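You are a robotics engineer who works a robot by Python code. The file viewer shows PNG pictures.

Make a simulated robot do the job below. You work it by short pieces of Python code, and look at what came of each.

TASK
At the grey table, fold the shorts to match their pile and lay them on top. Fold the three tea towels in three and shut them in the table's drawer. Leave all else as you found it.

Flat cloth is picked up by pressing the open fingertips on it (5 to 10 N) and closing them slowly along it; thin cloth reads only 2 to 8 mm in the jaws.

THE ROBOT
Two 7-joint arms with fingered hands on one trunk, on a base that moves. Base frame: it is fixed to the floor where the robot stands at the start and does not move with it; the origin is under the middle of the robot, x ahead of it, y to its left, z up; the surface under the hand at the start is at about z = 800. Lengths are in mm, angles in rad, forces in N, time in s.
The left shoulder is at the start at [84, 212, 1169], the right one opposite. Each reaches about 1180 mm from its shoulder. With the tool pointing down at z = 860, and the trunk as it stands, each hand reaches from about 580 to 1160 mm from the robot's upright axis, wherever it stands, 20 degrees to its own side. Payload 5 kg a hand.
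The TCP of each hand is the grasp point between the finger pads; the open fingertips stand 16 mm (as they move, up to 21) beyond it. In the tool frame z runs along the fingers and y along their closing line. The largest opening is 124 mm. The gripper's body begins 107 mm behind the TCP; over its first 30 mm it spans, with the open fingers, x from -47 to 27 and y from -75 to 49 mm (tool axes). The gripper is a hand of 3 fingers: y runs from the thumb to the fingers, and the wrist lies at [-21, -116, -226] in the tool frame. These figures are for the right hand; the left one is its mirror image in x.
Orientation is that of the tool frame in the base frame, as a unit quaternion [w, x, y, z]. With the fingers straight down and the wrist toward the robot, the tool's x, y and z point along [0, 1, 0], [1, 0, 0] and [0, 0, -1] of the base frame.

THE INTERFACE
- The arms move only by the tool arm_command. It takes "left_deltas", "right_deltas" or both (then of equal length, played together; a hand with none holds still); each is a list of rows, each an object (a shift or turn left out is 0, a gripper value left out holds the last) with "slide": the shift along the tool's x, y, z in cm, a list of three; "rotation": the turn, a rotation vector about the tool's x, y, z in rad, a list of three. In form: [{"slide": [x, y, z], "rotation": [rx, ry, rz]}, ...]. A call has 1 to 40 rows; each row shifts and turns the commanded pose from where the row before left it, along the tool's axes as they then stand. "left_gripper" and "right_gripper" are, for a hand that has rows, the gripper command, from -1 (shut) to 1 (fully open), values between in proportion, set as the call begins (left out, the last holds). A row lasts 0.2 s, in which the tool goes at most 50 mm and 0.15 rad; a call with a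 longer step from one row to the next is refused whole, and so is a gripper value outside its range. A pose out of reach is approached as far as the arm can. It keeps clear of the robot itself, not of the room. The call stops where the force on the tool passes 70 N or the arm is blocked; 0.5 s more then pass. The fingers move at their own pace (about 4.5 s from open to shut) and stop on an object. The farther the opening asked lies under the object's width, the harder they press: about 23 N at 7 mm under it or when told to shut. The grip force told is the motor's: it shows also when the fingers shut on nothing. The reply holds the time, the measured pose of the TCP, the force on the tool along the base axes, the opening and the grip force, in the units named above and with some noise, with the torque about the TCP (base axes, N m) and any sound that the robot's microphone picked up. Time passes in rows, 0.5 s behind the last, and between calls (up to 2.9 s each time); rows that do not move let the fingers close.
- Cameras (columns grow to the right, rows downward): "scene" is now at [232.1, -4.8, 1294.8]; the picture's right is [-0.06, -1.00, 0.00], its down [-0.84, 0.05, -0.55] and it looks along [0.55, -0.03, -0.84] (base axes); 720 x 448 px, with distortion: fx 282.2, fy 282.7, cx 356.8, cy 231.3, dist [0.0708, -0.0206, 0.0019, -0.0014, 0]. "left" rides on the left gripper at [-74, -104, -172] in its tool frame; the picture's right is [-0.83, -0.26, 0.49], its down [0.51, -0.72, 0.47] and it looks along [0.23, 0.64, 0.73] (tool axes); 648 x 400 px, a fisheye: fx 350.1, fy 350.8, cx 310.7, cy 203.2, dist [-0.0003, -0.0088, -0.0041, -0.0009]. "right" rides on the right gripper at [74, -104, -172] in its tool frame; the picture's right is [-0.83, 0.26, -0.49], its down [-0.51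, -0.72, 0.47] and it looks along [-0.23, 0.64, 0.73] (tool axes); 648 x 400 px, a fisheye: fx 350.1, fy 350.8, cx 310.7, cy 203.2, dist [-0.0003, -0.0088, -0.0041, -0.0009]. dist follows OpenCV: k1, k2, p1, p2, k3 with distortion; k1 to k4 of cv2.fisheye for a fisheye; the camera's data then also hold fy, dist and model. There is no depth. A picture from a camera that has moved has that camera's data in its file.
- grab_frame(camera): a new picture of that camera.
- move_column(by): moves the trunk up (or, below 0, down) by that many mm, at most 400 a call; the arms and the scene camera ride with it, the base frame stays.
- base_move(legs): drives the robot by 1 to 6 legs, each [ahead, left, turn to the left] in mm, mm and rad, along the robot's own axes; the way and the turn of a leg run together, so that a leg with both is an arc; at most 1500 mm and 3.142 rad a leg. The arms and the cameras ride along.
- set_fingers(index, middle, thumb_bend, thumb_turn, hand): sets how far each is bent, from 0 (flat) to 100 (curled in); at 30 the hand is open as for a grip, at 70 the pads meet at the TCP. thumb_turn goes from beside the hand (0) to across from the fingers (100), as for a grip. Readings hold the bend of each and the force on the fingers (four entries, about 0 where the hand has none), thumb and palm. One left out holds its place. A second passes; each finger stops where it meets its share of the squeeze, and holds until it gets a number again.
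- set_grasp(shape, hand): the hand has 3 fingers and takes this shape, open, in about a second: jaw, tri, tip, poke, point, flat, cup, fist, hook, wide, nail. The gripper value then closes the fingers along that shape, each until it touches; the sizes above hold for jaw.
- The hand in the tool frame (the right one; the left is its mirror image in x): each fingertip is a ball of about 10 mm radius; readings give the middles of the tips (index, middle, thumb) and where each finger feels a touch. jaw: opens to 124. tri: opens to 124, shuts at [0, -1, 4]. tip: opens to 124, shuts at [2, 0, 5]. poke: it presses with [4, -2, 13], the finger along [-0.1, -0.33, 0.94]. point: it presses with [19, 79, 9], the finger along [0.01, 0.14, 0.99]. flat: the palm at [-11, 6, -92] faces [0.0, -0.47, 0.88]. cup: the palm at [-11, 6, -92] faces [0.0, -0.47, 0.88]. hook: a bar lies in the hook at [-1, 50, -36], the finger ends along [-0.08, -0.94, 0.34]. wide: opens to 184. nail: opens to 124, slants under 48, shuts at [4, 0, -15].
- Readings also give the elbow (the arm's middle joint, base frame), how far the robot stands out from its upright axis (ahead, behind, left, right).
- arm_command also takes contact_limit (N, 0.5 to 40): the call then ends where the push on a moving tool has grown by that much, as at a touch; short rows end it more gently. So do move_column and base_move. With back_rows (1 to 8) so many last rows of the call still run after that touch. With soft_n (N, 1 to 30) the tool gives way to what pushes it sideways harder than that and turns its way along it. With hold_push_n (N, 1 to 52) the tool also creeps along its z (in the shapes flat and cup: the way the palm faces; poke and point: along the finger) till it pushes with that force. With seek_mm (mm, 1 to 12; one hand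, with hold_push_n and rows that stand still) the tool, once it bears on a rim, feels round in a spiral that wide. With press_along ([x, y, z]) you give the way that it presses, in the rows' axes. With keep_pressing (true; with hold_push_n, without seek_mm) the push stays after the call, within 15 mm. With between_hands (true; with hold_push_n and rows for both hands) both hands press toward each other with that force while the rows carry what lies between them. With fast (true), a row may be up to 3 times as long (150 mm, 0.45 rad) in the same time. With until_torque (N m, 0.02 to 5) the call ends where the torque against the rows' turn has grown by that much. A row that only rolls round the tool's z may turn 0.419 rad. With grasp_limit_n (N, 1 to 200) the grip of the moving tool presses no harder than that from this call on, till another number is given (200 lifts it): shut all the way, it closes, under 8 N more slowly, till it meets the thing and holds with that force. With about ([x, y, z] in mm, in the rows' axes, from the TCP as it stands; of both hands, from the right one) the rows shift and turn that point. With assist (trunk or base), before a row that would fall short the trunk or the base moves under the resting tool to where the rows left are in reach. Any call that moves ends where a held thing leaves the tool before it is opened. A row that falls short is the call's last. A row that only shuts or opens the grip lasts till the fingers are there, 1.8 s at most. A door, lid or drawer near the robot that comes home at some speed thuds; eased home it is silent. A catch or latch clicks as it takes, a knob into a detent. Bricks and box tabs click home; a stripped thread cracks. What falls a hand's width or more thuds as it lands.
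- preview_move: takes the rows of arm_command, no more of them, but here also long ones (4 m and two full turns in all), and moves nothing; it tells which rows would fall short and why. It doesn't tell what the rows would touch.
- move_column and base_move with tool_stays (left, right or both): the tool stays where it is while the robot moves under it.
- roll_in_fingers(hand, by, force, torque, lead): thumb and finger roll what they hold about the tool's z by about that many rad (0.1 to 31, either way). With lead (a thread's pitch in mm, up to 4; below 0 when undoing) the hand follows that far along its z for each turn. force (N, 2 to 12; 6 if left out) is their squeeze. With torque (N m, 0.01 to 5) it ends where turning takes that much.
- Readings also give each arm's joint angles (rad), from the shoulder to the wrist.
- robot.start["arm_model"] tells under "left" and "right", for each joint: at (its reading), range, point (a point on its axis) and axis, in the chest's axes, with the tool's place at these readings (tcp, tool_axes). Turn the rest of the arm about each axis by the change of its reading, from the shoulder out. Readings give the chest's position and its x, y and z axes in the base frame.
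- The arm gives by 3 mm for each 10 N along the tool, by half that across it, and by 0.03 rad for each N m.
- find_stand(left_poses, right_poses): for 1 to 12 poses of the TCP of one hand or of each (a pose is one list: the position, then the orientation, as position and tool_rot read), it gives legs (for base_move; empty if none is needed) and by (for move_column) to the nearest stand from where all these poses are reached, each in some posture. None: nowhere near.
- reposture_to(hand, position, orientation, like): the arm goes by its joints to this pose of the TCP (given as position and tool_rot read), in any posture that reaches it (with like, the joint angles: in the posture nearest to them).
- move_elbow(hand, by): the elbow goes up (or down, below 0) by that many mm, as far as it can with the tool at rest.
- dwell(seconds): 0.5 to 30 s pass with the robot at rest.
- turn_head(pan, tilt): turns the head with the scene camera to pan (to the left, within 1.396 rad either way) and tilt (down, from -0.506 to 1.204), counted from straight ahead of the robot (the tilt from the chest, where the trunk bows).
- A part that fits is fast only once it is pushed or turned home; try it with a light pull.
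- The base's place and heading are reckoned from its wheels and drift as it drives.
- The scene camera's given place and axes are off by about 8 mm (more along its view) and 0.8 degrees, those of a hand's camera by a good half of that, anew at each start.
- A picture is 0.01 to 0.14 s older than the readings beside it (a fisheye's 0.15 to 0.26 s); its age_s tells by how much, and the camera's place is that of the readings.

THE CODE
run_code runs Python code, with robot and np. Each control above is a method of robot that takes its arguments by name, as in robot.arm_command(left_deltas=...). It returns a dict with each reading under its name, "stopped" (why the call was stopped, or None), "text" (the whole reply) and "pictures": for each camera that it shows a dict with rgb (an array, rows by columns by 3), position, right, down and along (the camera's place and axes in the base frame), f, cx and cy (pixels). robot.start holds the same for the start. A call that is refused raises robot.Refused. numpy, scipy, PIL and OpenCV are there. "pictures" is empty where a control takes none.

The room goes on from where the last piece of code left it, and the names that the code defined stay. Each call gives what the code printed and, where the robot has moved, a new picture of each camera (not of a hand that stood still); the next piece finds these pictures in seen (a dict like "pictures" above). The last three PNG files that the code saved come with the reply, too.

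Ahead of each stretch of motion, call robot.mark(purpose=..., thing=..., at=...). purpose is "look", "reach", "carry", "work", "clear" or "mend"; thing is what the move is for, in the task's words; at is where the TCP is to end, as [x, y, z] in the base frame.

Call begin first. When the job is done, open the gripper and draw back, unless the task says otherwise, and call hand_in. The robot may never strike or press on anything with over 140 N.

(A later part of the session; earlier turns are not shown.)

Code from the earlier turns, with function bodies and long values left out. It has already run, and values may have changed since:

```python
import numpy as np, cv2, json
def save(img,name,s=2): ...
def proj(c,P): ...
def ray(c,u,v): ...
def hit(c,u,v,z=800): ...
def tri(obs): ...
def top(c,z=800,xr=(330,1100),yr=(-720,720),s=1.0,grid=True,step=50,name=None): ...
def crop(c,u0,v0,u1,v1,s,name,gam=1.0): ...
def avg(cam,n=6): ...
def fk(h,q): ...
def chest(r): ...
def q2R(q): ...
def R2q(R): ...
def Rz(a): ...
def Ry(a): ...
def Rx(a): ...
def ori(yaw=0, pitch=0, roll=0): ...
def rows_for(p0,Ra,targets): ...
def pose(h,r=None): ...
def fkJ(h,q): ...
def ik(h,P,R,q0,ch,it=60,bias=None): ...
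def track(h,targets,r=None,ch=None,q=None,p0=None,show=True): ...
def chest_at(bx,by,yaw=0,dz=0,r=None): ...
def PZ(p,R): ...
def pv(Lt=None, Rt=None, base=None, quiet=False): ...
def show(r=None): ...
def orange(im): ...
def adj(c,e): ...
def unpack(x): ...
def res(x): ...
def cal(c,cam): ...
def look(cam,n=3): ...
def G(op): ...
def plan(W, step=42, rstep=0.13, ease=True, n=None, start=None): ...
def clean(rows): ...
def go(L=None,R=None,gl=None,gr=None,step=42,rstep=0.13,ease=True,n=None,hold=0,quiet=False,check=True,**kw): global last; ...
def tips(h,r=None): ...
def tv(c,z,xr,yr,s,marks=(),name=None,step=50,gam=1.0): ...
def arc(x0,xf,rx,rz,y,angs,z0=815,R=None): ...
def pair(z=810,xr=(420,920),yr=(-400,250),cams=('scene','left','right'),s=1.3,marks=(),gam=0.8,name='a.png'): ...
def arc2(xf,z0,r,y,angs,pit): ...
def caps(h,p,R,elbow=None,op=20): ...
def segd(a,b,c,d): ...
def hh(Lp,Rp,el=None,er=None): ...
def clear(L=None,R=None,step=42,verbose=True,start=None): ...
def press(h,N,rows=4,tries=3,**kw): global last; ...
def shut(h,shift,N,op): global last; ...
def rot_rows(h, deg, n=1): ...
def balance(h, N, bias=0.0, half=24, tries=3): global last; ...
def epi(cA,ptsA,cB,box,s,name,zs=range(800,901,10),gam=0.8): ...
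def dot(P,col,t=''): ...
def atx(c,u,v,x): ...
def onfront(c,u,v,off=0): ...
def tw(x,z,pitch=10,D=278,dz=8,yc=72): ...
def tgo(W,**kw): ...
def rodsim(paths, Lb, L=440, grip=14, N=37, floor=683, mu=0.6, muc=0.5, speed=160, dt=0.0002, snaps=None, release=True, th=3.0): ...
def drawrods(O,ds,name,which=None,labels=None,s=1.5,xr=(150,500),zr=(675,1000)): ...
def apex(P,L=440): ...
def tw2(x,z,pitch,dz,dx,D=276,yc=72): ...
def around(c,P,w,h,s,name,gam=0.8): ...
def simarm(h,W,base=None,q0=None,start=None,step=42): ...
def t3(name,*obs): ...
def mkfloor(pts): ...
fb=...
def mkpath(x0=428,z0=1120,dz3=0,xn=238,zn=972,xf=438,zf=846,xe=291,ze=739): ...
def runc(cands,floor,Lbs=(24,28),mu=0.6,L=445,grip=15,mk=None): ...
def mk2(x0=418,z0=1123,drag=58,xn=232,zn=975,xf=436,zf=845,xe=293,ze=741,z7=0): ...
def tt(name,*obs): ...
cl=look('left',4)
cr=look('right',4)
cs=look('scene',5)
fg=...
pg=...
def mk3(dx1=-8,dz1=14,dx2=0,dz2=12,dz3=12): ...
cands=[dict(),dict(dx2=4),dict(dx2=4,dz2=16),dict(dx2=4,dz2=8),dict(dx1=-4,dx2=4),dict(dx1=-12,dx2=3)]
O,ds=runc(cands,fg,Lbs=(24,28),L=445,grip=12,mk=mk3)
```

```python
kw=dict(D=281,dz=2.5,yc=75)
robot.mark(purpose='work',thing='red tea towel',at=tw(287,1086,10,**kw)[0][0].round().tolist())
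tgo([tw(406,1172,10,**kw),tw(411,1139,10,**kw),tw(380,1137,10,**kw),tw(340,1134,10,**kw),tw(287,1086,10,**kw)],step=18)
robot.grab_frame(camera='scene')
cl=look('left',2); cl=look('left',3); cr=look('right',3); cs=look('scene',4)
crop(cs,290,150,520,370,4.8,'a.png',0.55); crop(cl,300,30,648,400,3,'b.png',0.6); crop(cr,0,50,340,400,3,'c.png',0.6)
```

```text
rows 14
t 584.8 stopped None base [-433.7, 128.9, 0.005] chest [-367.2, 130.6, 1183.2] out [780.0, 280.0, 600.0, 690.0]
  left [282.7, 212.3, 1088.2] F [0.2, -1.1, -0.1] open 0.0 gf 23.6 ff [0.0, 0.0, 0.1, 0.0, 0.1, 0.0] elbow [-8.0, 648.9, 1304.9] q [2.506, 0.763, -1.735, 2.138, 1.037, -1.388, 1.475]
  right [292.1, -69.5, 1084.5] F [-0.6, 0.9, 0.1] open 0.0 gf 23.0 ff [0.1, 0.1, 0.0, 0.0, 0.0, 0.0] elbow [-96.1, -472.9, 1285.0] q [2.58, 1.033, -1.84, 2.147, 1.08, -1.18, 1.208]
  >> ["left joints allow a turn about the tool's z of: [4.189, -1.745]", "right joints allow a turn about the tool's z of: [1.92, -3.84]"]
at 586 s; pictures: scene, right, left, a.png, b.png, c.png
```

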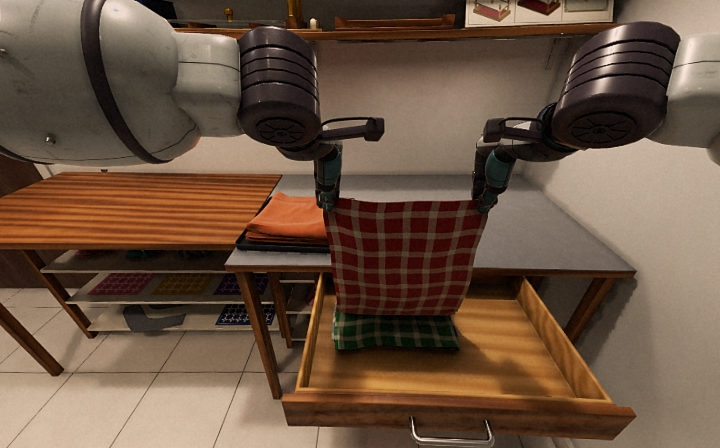

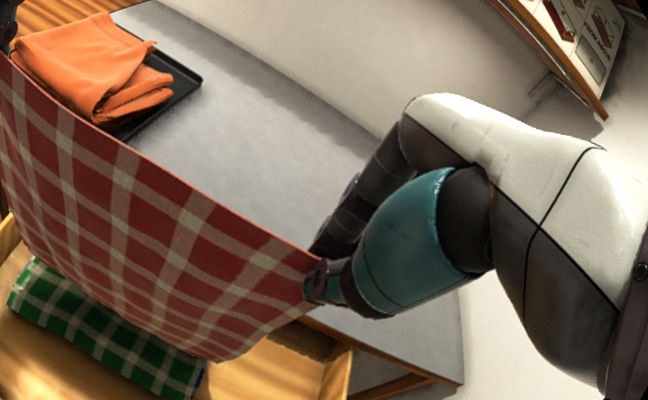

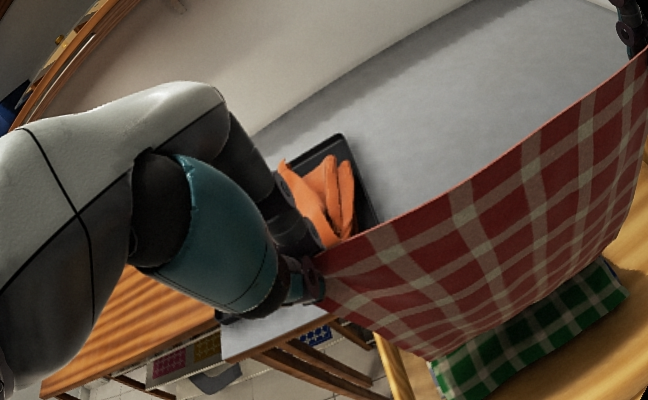

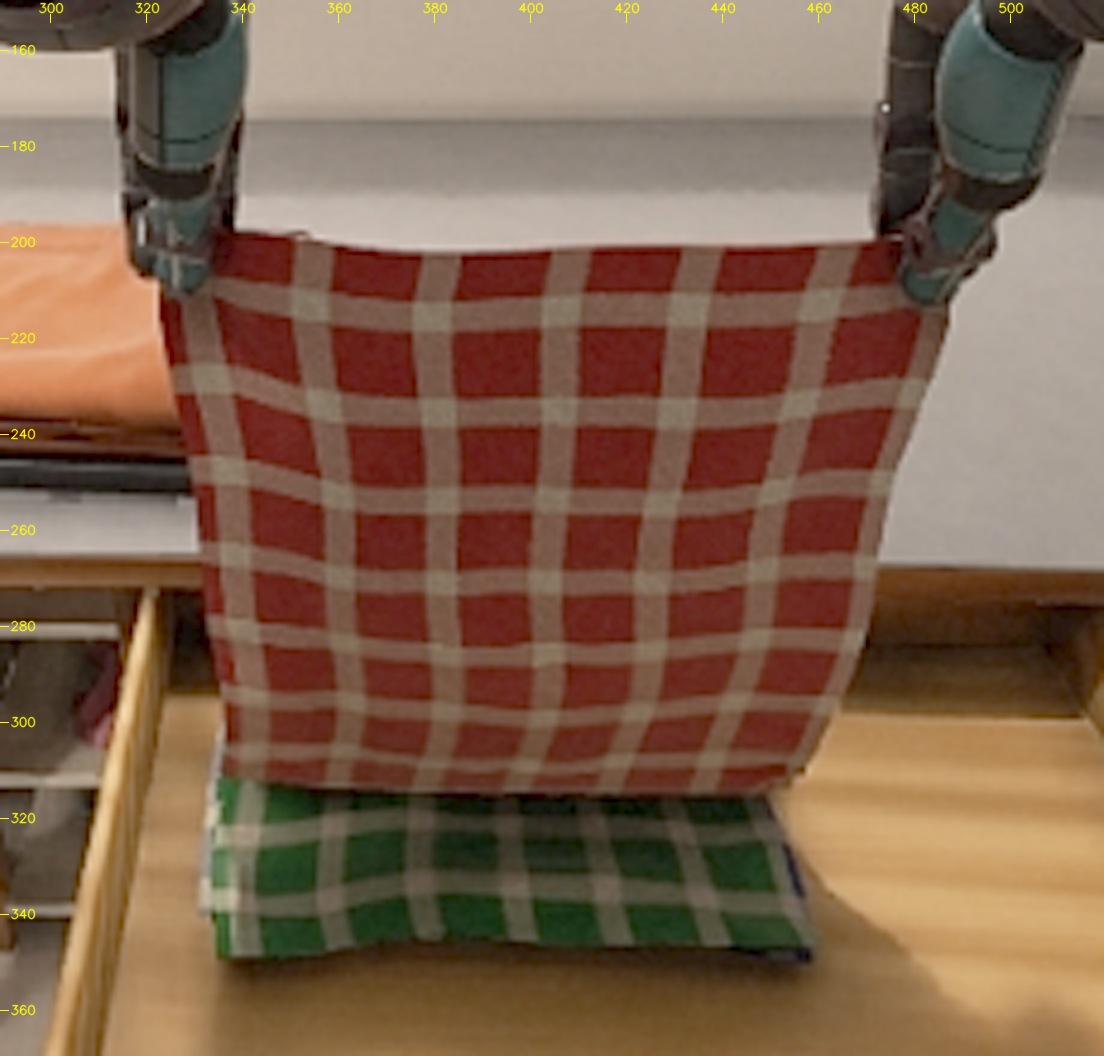

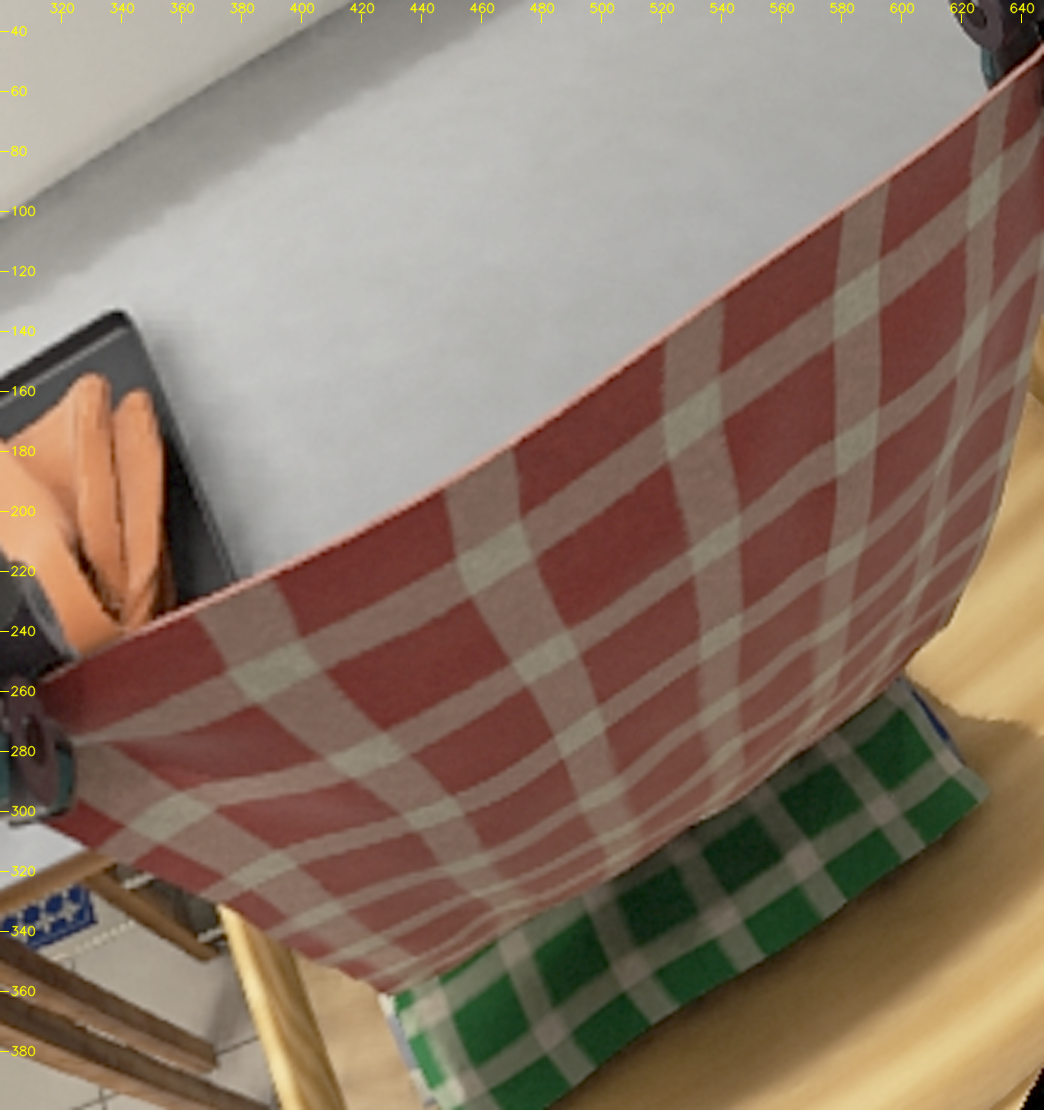

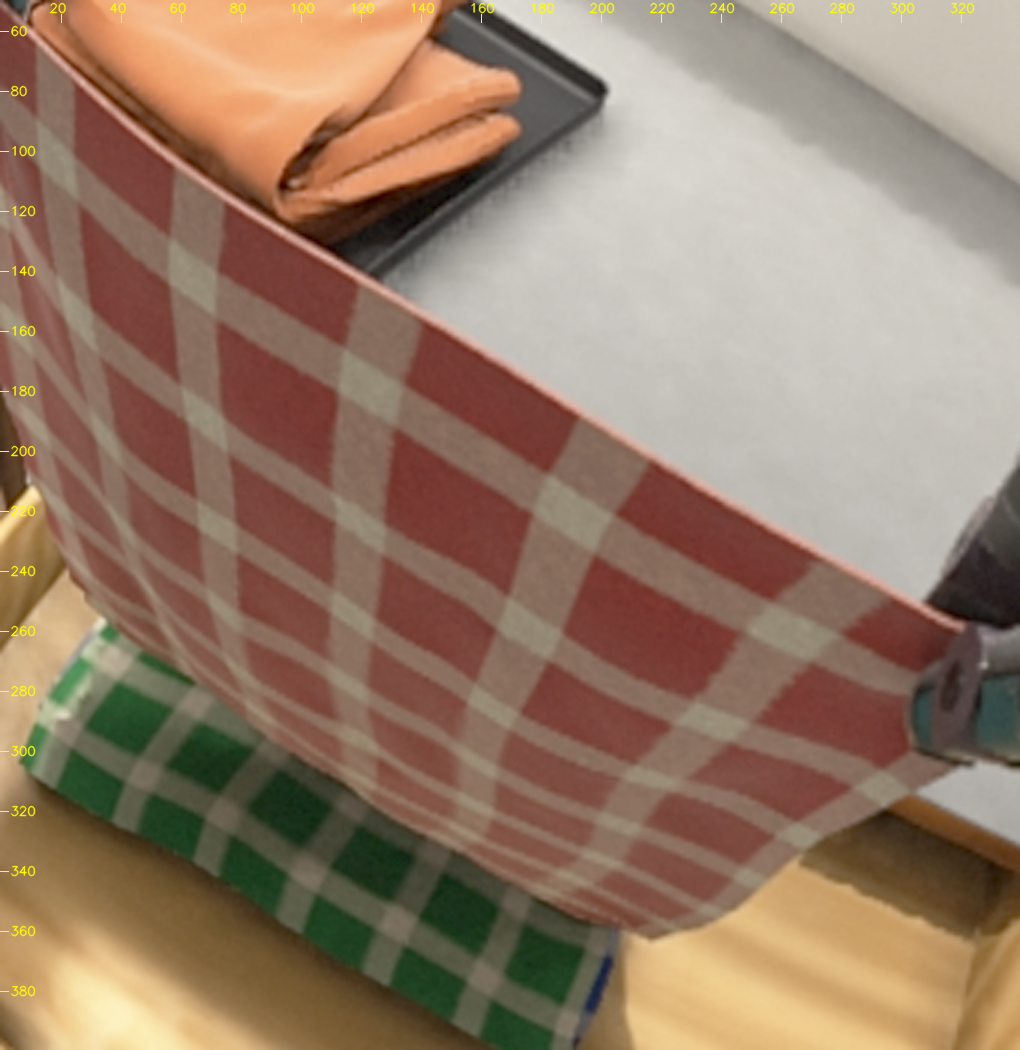

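```python
tgo([tw(250,1034,10,**kw),tw(230,992,10,**kw),tw(307,973,8,**kw),tw(385,926,4,**kw),tw(424,891,0,**kw),tw(437,860,2,**kw)],step=20)
robot.grab_frame(camera='scene')
cl=look('left',2); cl=look('left',3); cr=look('right',3); cs=look('scene',4)
crop(cs,290,200,520,370,4.8,'a.png',0.55); crop(cl,280,30,648,400,3,'b.png',0.6); crop(cr,0,30,360,400,3,'c.png',0.6)
```

```text
rows 21
t 590.4 stopped None base [-433.7, 128.9, 0.005] chest [-367.3, 130.4, 1183.7] out [930.0, 280.0, 540.0, 610.0]
  left [431.0, 216.8, 862.0] F [-0.2, -0.2, 0.1] open 0.0 gf 23.4 ff [0.1, 0.1, 0.1, 0.1, 0.0, 0.0] elbow [61.1, 586.1, 1191.9] q [2.192, 0.599, -1.855, 1.663, 0.922, -1.075, 1.354]
  right [442.6, -63.6, 856.7] F [-0.5, 0.1, 0.2] open 0.0 gf 23.3 ff [0.0, 0.0, 0.0, 0.1, 0.0, 0.0] elbow [18.1, -388.0, 1205.0] q [2.244, 0.77, -1.946, 1.655, 0.997, -0.885, 1.138]
  >> ["left joints allow a turn about the tool's z of: [3.491, -2.269]", "right joints allow a turn about the tool's z of: [2.443, -3.316]"]
at 591 s; pictures: scene, right, left, a.png, b.png, c.png
```

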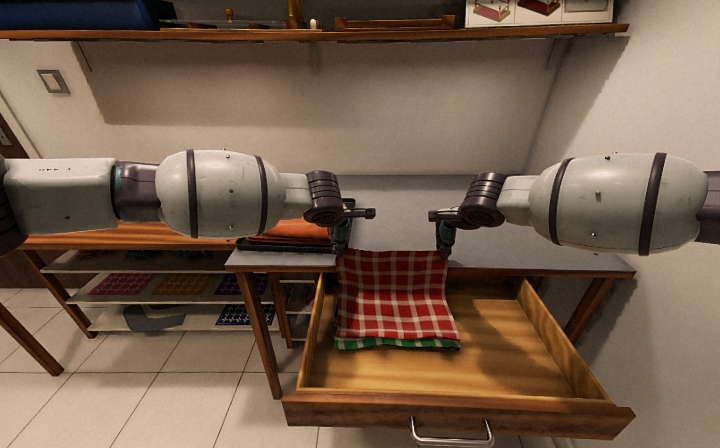

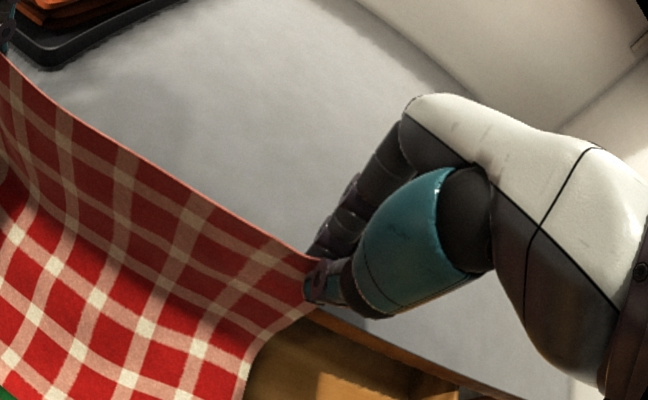

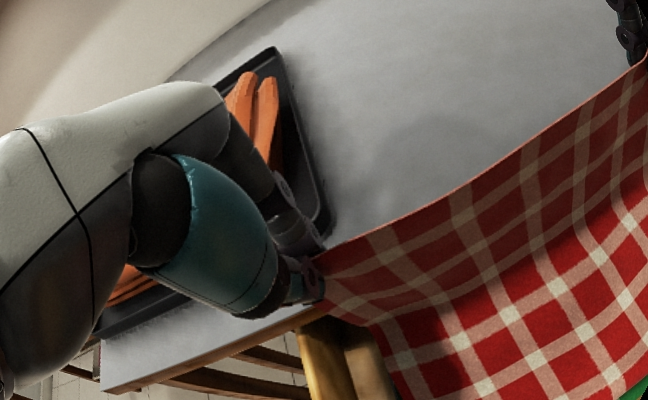

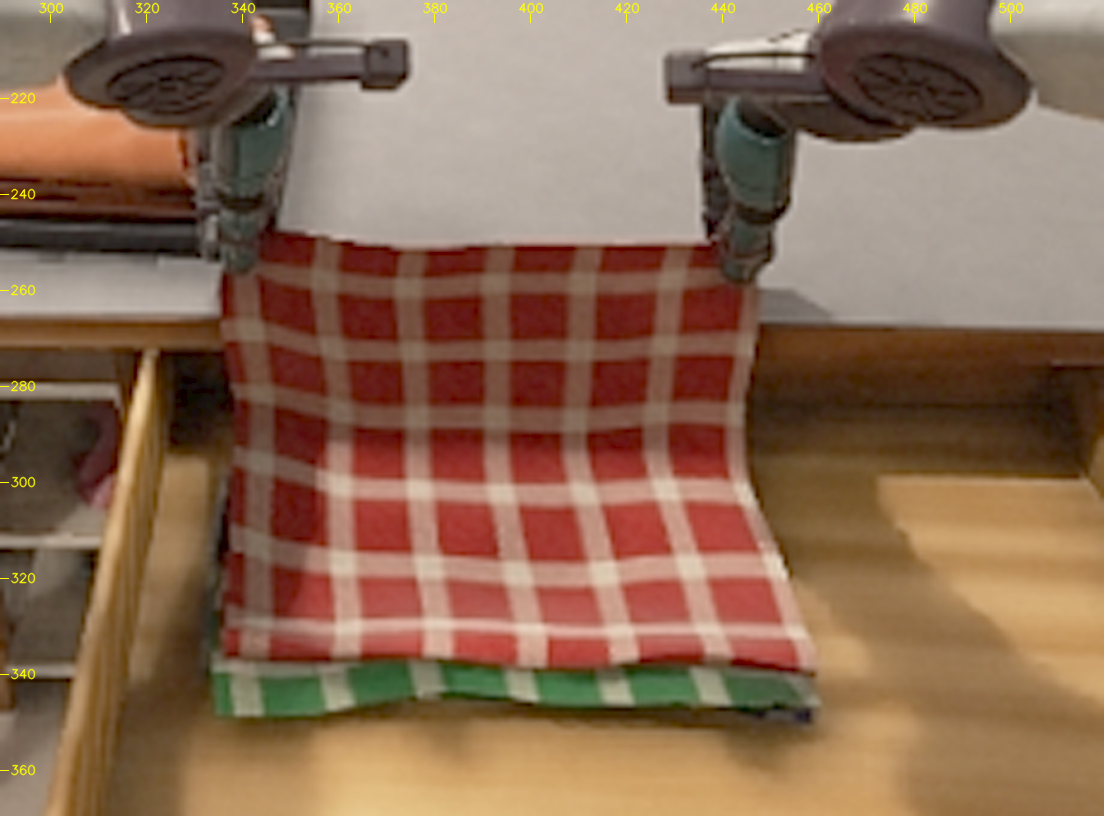

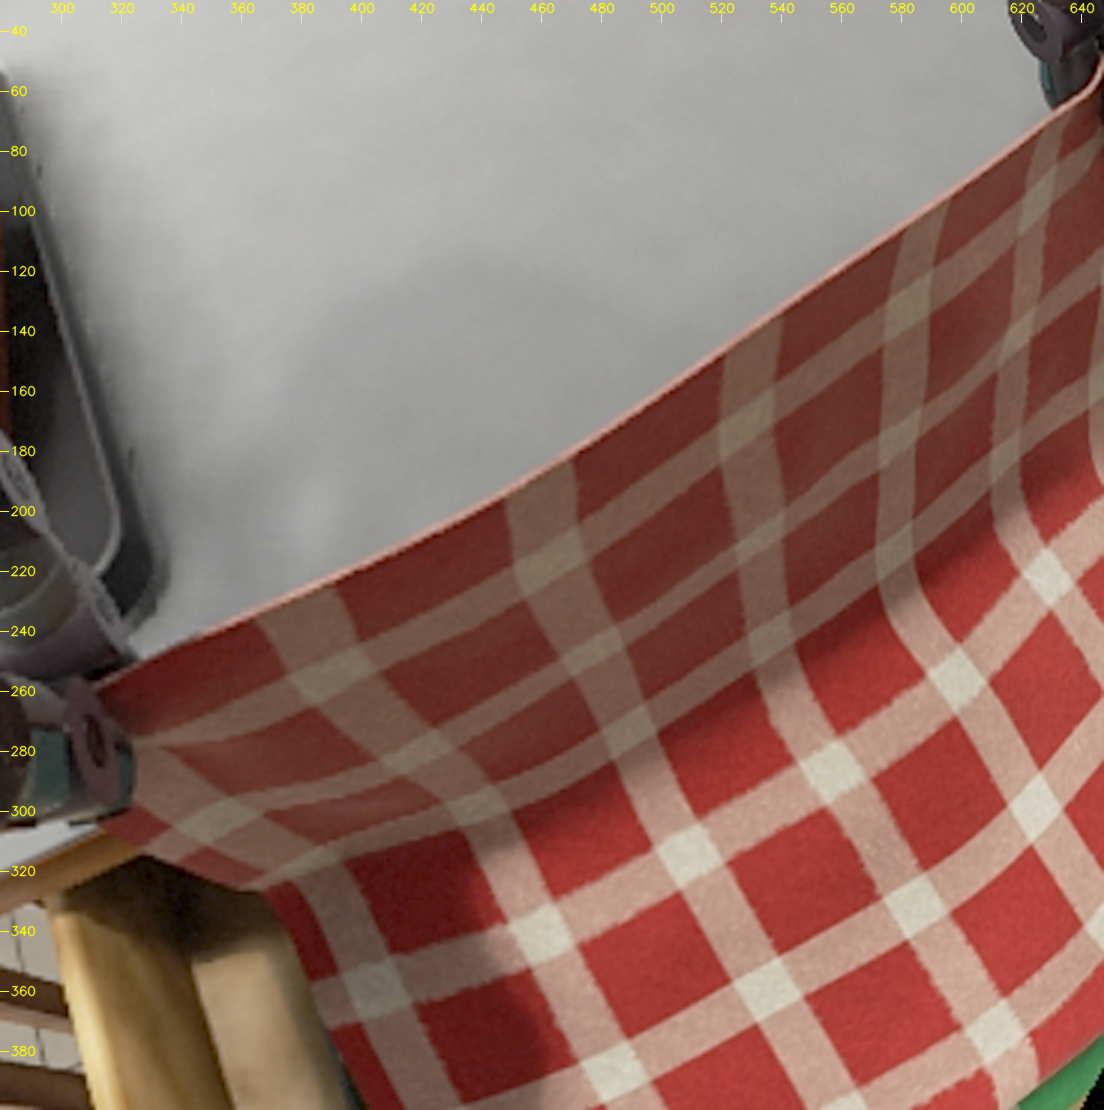

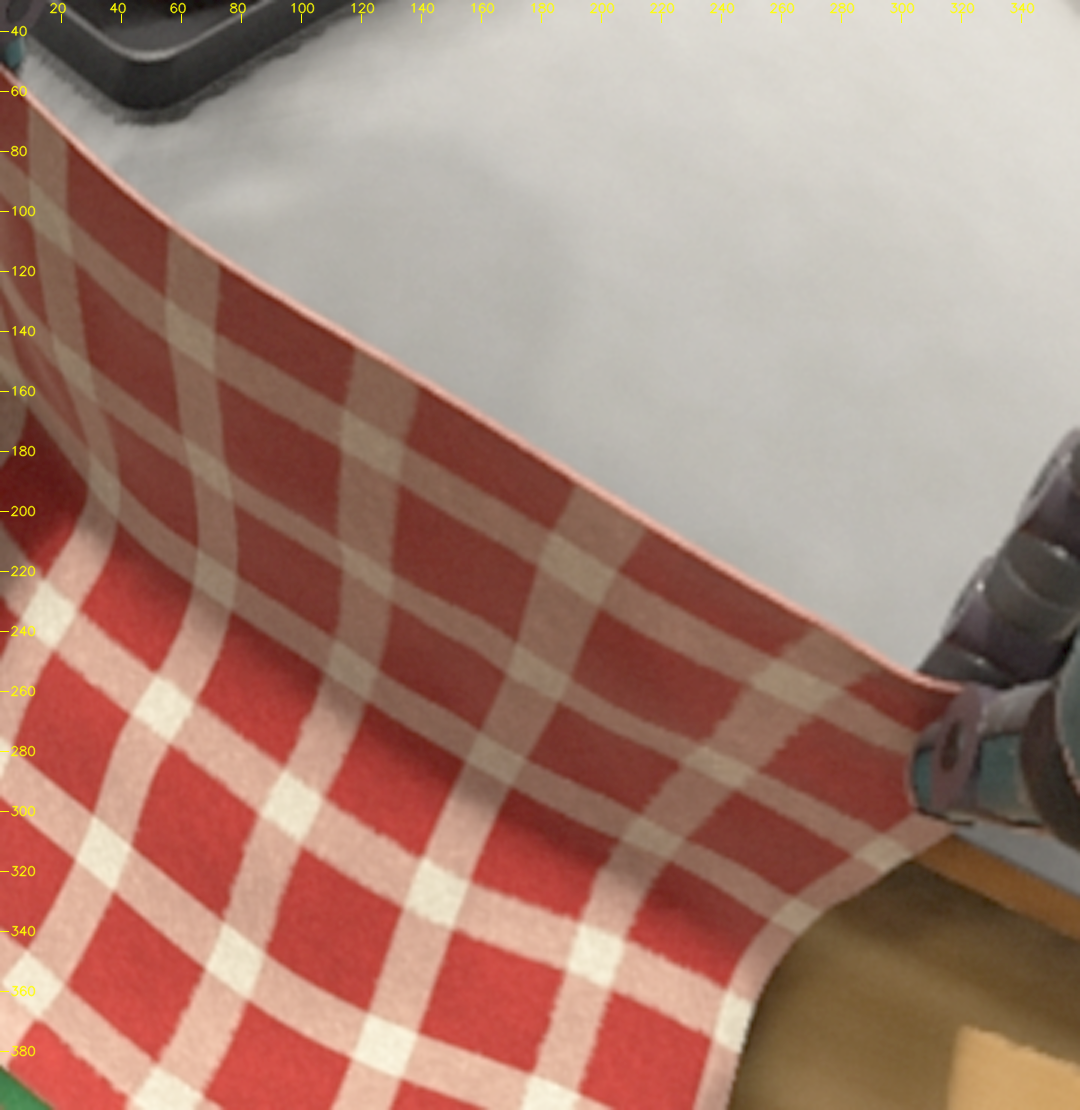

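```python
for nm,obs in {
'r1c3':((cl,(528,171)),(cr,(123,179))),'r2c3':((cl,(533,210)),(cr,(122,221))),'r3c3':((cl,(536,244)),(cr,(117,255))),'r4c3':((cl,(557,289)),(cr,(97,298))),'r5c3':((cl,(584,331)),(cr,(79,349))),'r6c3':((cl,(612,372)),(cr,(55,394))),
'r3c1':((cl,(440,298)),(cr,(33,193))),'r4c1':((cl,(460,340)),(cr,(15,235))),'r3c5':((cl,(614,183)),(cr,(217,310))),'r4c5':((cl,(629,222)),(cr,(198,348))),'r4c2':((cl,(509,315)),(cr,(55,266))),'r5c2':((cl,(535,359)),(cr,(34,314))),'r6c2':((cl,(560,399)),(cr,(9,358)))}.items(): t3(nm,*obs)
print(hit(cl,617,395,718).round(),hit(cl,640,378,718).round(),hit(cr,0,386,718).round())
for uv in ((342,337.5),(362,337.5),(400,338.5),(437,338),(458,339.5),(400,330.5)): print(uv,hit(cs,uv[0],uv[1]+2,718).round())
```

```text
r1c3 [439.  70. 836.] [0.6, 0.6]
r2c3 [438.  66. 784.] [0.2, 0.2]
r3c3 [432.  65. 731.] [0.2, 0.2]
r4c3 [393.  62. 708.] [1.1, 1.1]
r5c3 [346.  54. 696.] [0.2, 0.2]
r6c3 [299.  51. 717.] [0.2, 0.2]
r3c1 [427. 162. 741.] [0.4, 0.4]
r4c1 [392. 161. 715.] [0.4, 0.4]
r3c5 [437. -35. 736.] [0.6, 0.6]
r4c5 [404. -39. 708.] [0.5, 0.5]
r4c2 [394. 112. 707.] [0.6, 0.6]
r5c2 [347. 106. 698.] [0.0, 0.0]
r6c2 [301. 101. 714.] [2.2, 2.2]
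[277.  55. 718.] [277.  30. 718.] [272.  96. 718.]
(342, 337.5) [262. 200. 718.]
(362, 337.5) [264. 150. 718.]
(400, 338.5) [267.  55. 718.]
(437, 338) [274. -37. 718.]
(458, 339.5) [274. -88. 718.]
(400, 330.5) [290.  53. 718.]
at 591 s; pictures: none, as the robot has not moved
```

```python
kw2=dict(D=280,dz=1,yc=75)
robot.mark(purpose='work',thing='red tea towel',at=tw(283,752,28,**kw2)[0][0].round().tolist())
tgo([tw(420,838,6,**kw),tw(372,800,16,**kw),tw(318,768,24,**kw2),tw(283,752,28,**kw2)],step=18)
o=pair(z=725,xr=(100,560),yr=(-330,320),s=1.1,name='c.png')
cl,cr,cs=o['left'],o['right'],o['scene']
crop(cl,290,40,648,390,3,'a.png',0.6); crop(cr,0,40,358,390,3,'b.png',0.6)
```

```text
rows 13
t 593.7 stopped None base [-433.7, 128.9, 0.005] chest [-367.2, 130.5, 1183.2] out [760.0, 280.0, 580.0, 680.0]
  left [278.4, 212.3, 753.3] F [0.3, -0.6, -0.3] open 0.0 gf 23.1 ff [0.0, 0.0, 0.0, 0.0, 0.0, 0.0] elbow [22.1, 629.0, 1080.1] q [1.92, 0.702, -2.007, 2.114, -0.049, -1.405, 1.925]
  right [289.5, -68.5, 751.2] F [-0.6, 0.6, 0.1] open 0.0 gf 23.1 ff [0.0, 0.1, 0.0, 0.0, 0.1, 0.1] elbow [-76.2, -466.0, 1087.1] q [1.862, 1.005, -1.941, 2.121, -0.164, -1.087, 1.831]
  >> ["left joints allow a turn about the tool's z of: [1.571, -1.396]", "right joints allow a turn about the tool's z of: [1.745, -5.585]"]
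at 594 s; pictures: scene, right, left, c.png, a.png, b.png
```

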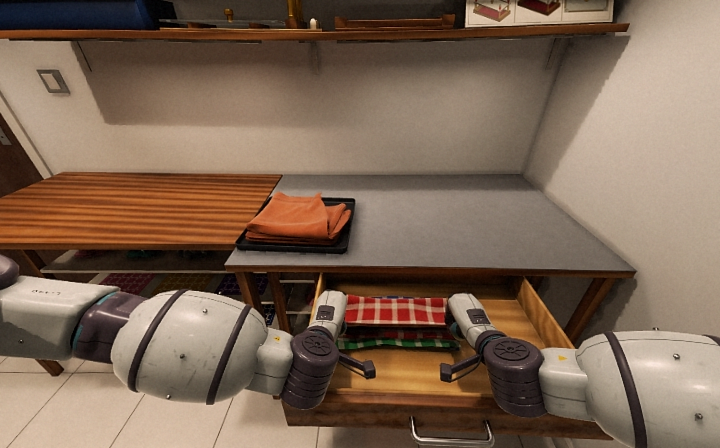

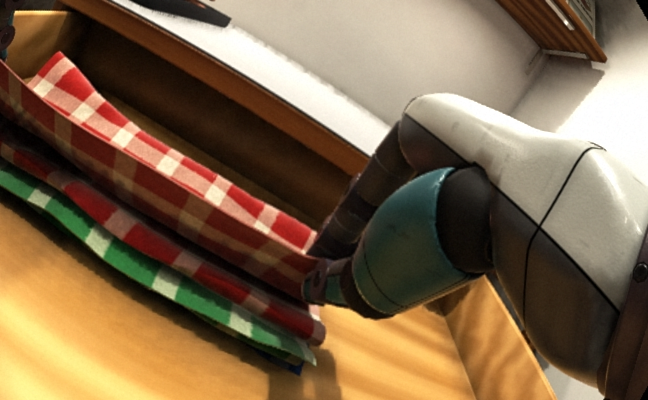

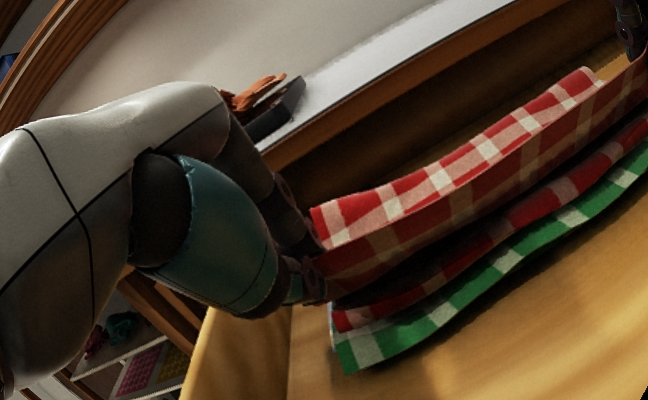

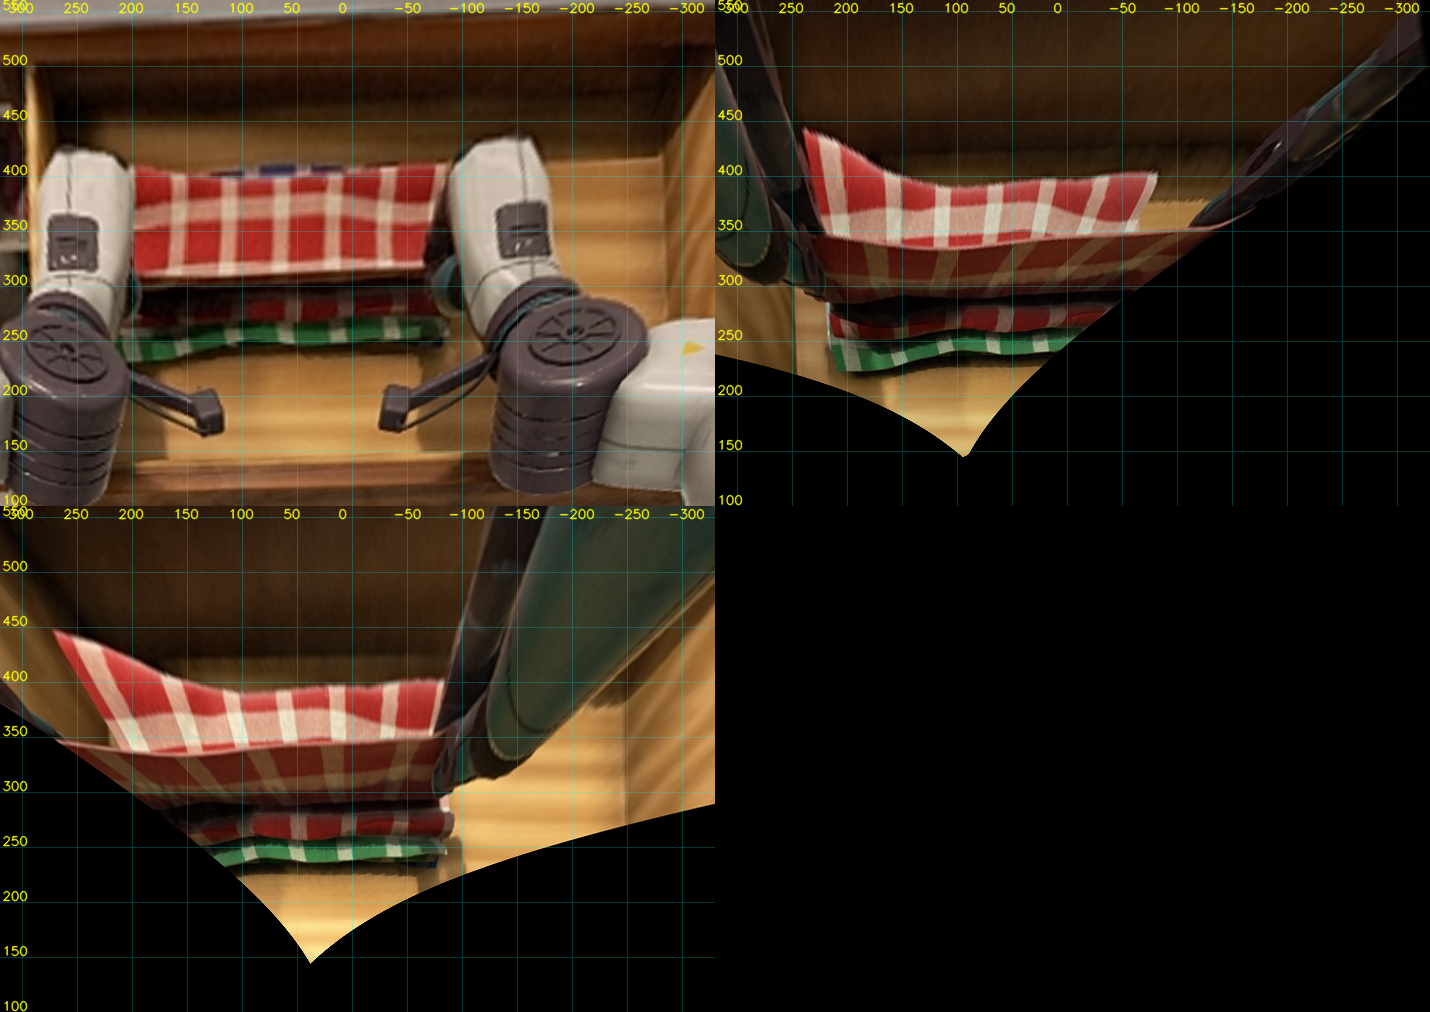

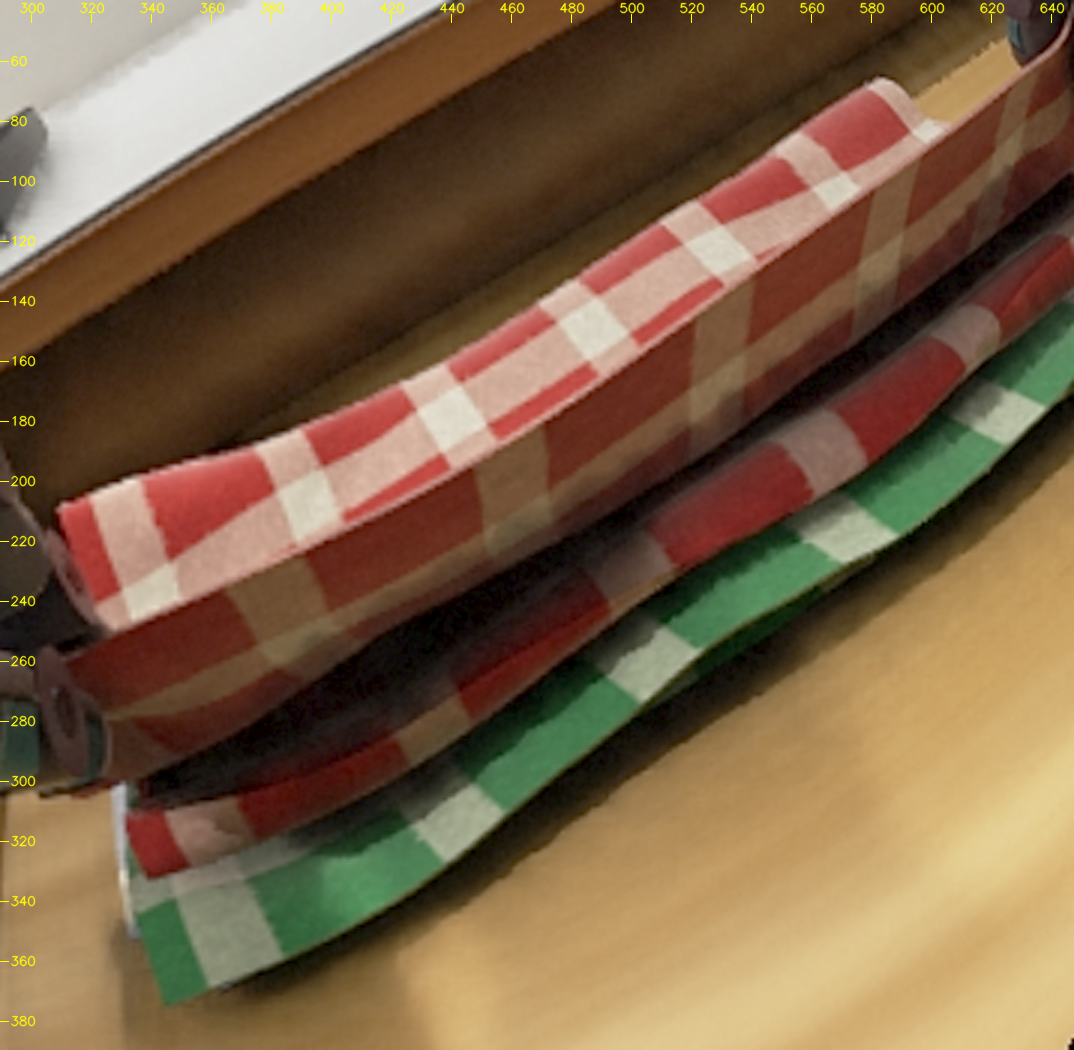

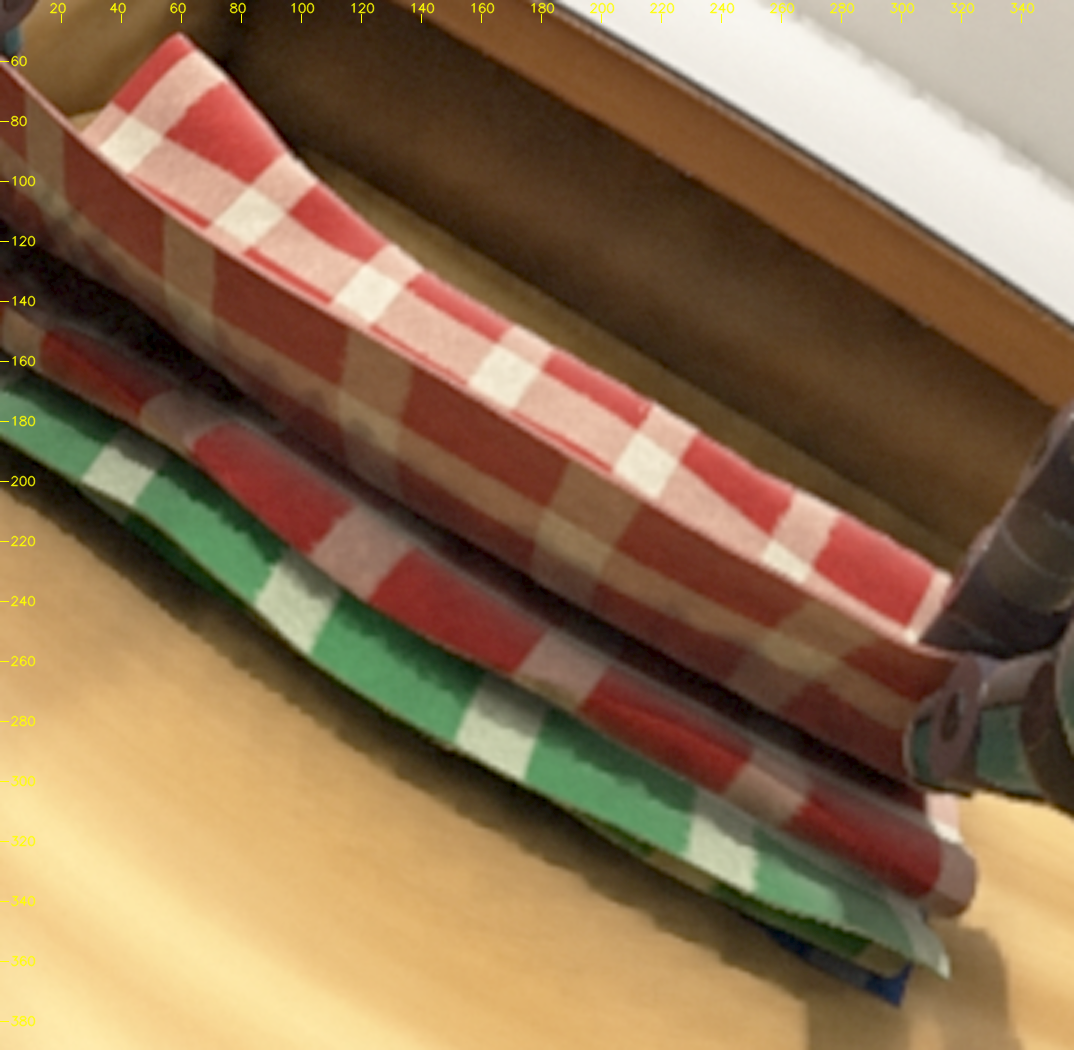

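```python
for nm,obs in {
'loop left end':((cl,(309,208)),(cr,(59,51))),'loop c0':((cl,(328,201)),(cr,(68,62))),'loop c1':((cl,(382,186)),(cr,(101,97))),'loop c2':((cl,(431,164)),(cr,(134,126))),'loop c3':((cl,(476,137)),(cr,(177,153))),'loop c5':((cl,(552,88)),(cr,(271,207))),'loop right':((cl,(583,66)),(cr,(316,231))),
'r3c0':((cl,(339,238)),(cr,(44,88))),'r3c1':((cl,(392,209)),(cr,(83,111))),'r3c3':((cl,(487,150)),(cr,(168,165))),'r3c5':((cl,(568,103)),(cr,(261,227))),
'near c2':((cl,(500,235)),(cr,(55,180))),'near c3':((cl,(563,190)),(cr,(120,225))),'near c4':((cl,(612,151)),(cr,(187,263))),'r1c3':((cl,(529,173)),(cr,(123,182)))}.items(): t3(nm,*obs)
```

```text
loop left end [386. 222. 748.] [0.1, 0.1]
loop c0 [385. 204. 745.] [0.6, 0.6]
loop c1 [397. 159. 727.] [0.2, 0.2]
loop c2 [393. 112. 723.] [0.3, 0.3]
loop c3 [395.  64. 722.] [0.3, 0.3]
loop c5 [405. -35. 721.] [0.2, 0.2]
loop right [404. -83. 724.] [0.3, 0.3]
r3c0 [369. 211. 717.] [0.7, 0.7]
r3c1 [375. 160. 715.] [1.0, 1.0]
r3c3 [381.  63. 714.] [0.3, 0.3]
r3c5 [384. -35. 709.] [0.1, 0.1]
near c2 [274. 104. 718.] [0.1, 0.1]
near c3 [280.  52. 715.] [0.9, 0.9]
near c4 [281.   3. 717.] [0.8, 0.8]
r1c3 [296.  66. 730.] [0.6, 0.6]
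at 594 s; pictures: none, as the robot has not moved
```

```python
Ro=ori(2.3,28)
robot.mark(purpose='clear',thing='red tea towel',at=[245,-74,825])
go(L=[(np.array([280,212,752.]),Ro)],R=[(np.array([290,-68.5,750.]),Ro)],gl=G(30),gr=G(30),n=5,quiet=True)
go(L=[(np.array([262,213,766.]),Ro),(np.array([238,216,825.]),Ro)],R=[(np.array([272,-69,764.]),Ro),(np.array([248,-72,825.]),Ro)],step=20)
o=pair(z=720,xr=(100,560),yr=(-330,320),s=1.1,name='a.png')
cl,cr,cs=o['left'],o['right'],o['scene']
crop(cl,320,90,648,390,3.3,'b.png',0.7); crop(cr,0,90,318,390,3.3,'c.png',0.7)
```

```text
rows 6
t 597.0 stopped None base [-433.8, 128.9, 0.005] chest [-367.5, 130.4, 1183.0] out [730.0, 280.0, 600.0, 710.0]
  left [238.1, 216.1, 825.4] F [0.3, 0.1, -0.6] open 31.0 gf 0.0 ff [0.1, 0.0, 0.1, 0.1, 0.0, 0.0] elbow [11.0, 649.9, 1111.9] q [1.997, 0.761, -1.97, 2.292, 0.035, -1.506, 1.868]
  right [248.5, -71.7, 825.2] F [-0.5, -0.2, 0.1] open 29.8 gf 0.1 ff [0.0, 0.1, 0.0, 0.0, 0.1, 0.0] elbow [-106.0, -491.0, 1118.0] q [1.953, 1.103, -1.922, 2.304, -0.059, -1.155, 1.738]
  >> ["left joints allow a turn about the tool's z of: [1.571, -0.698]", "right joints allow a turn about the tool's z of: [1.571, -1.222]"]
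at 597 s; pictures: scene, right, left, a.png, b.png, c.png
```

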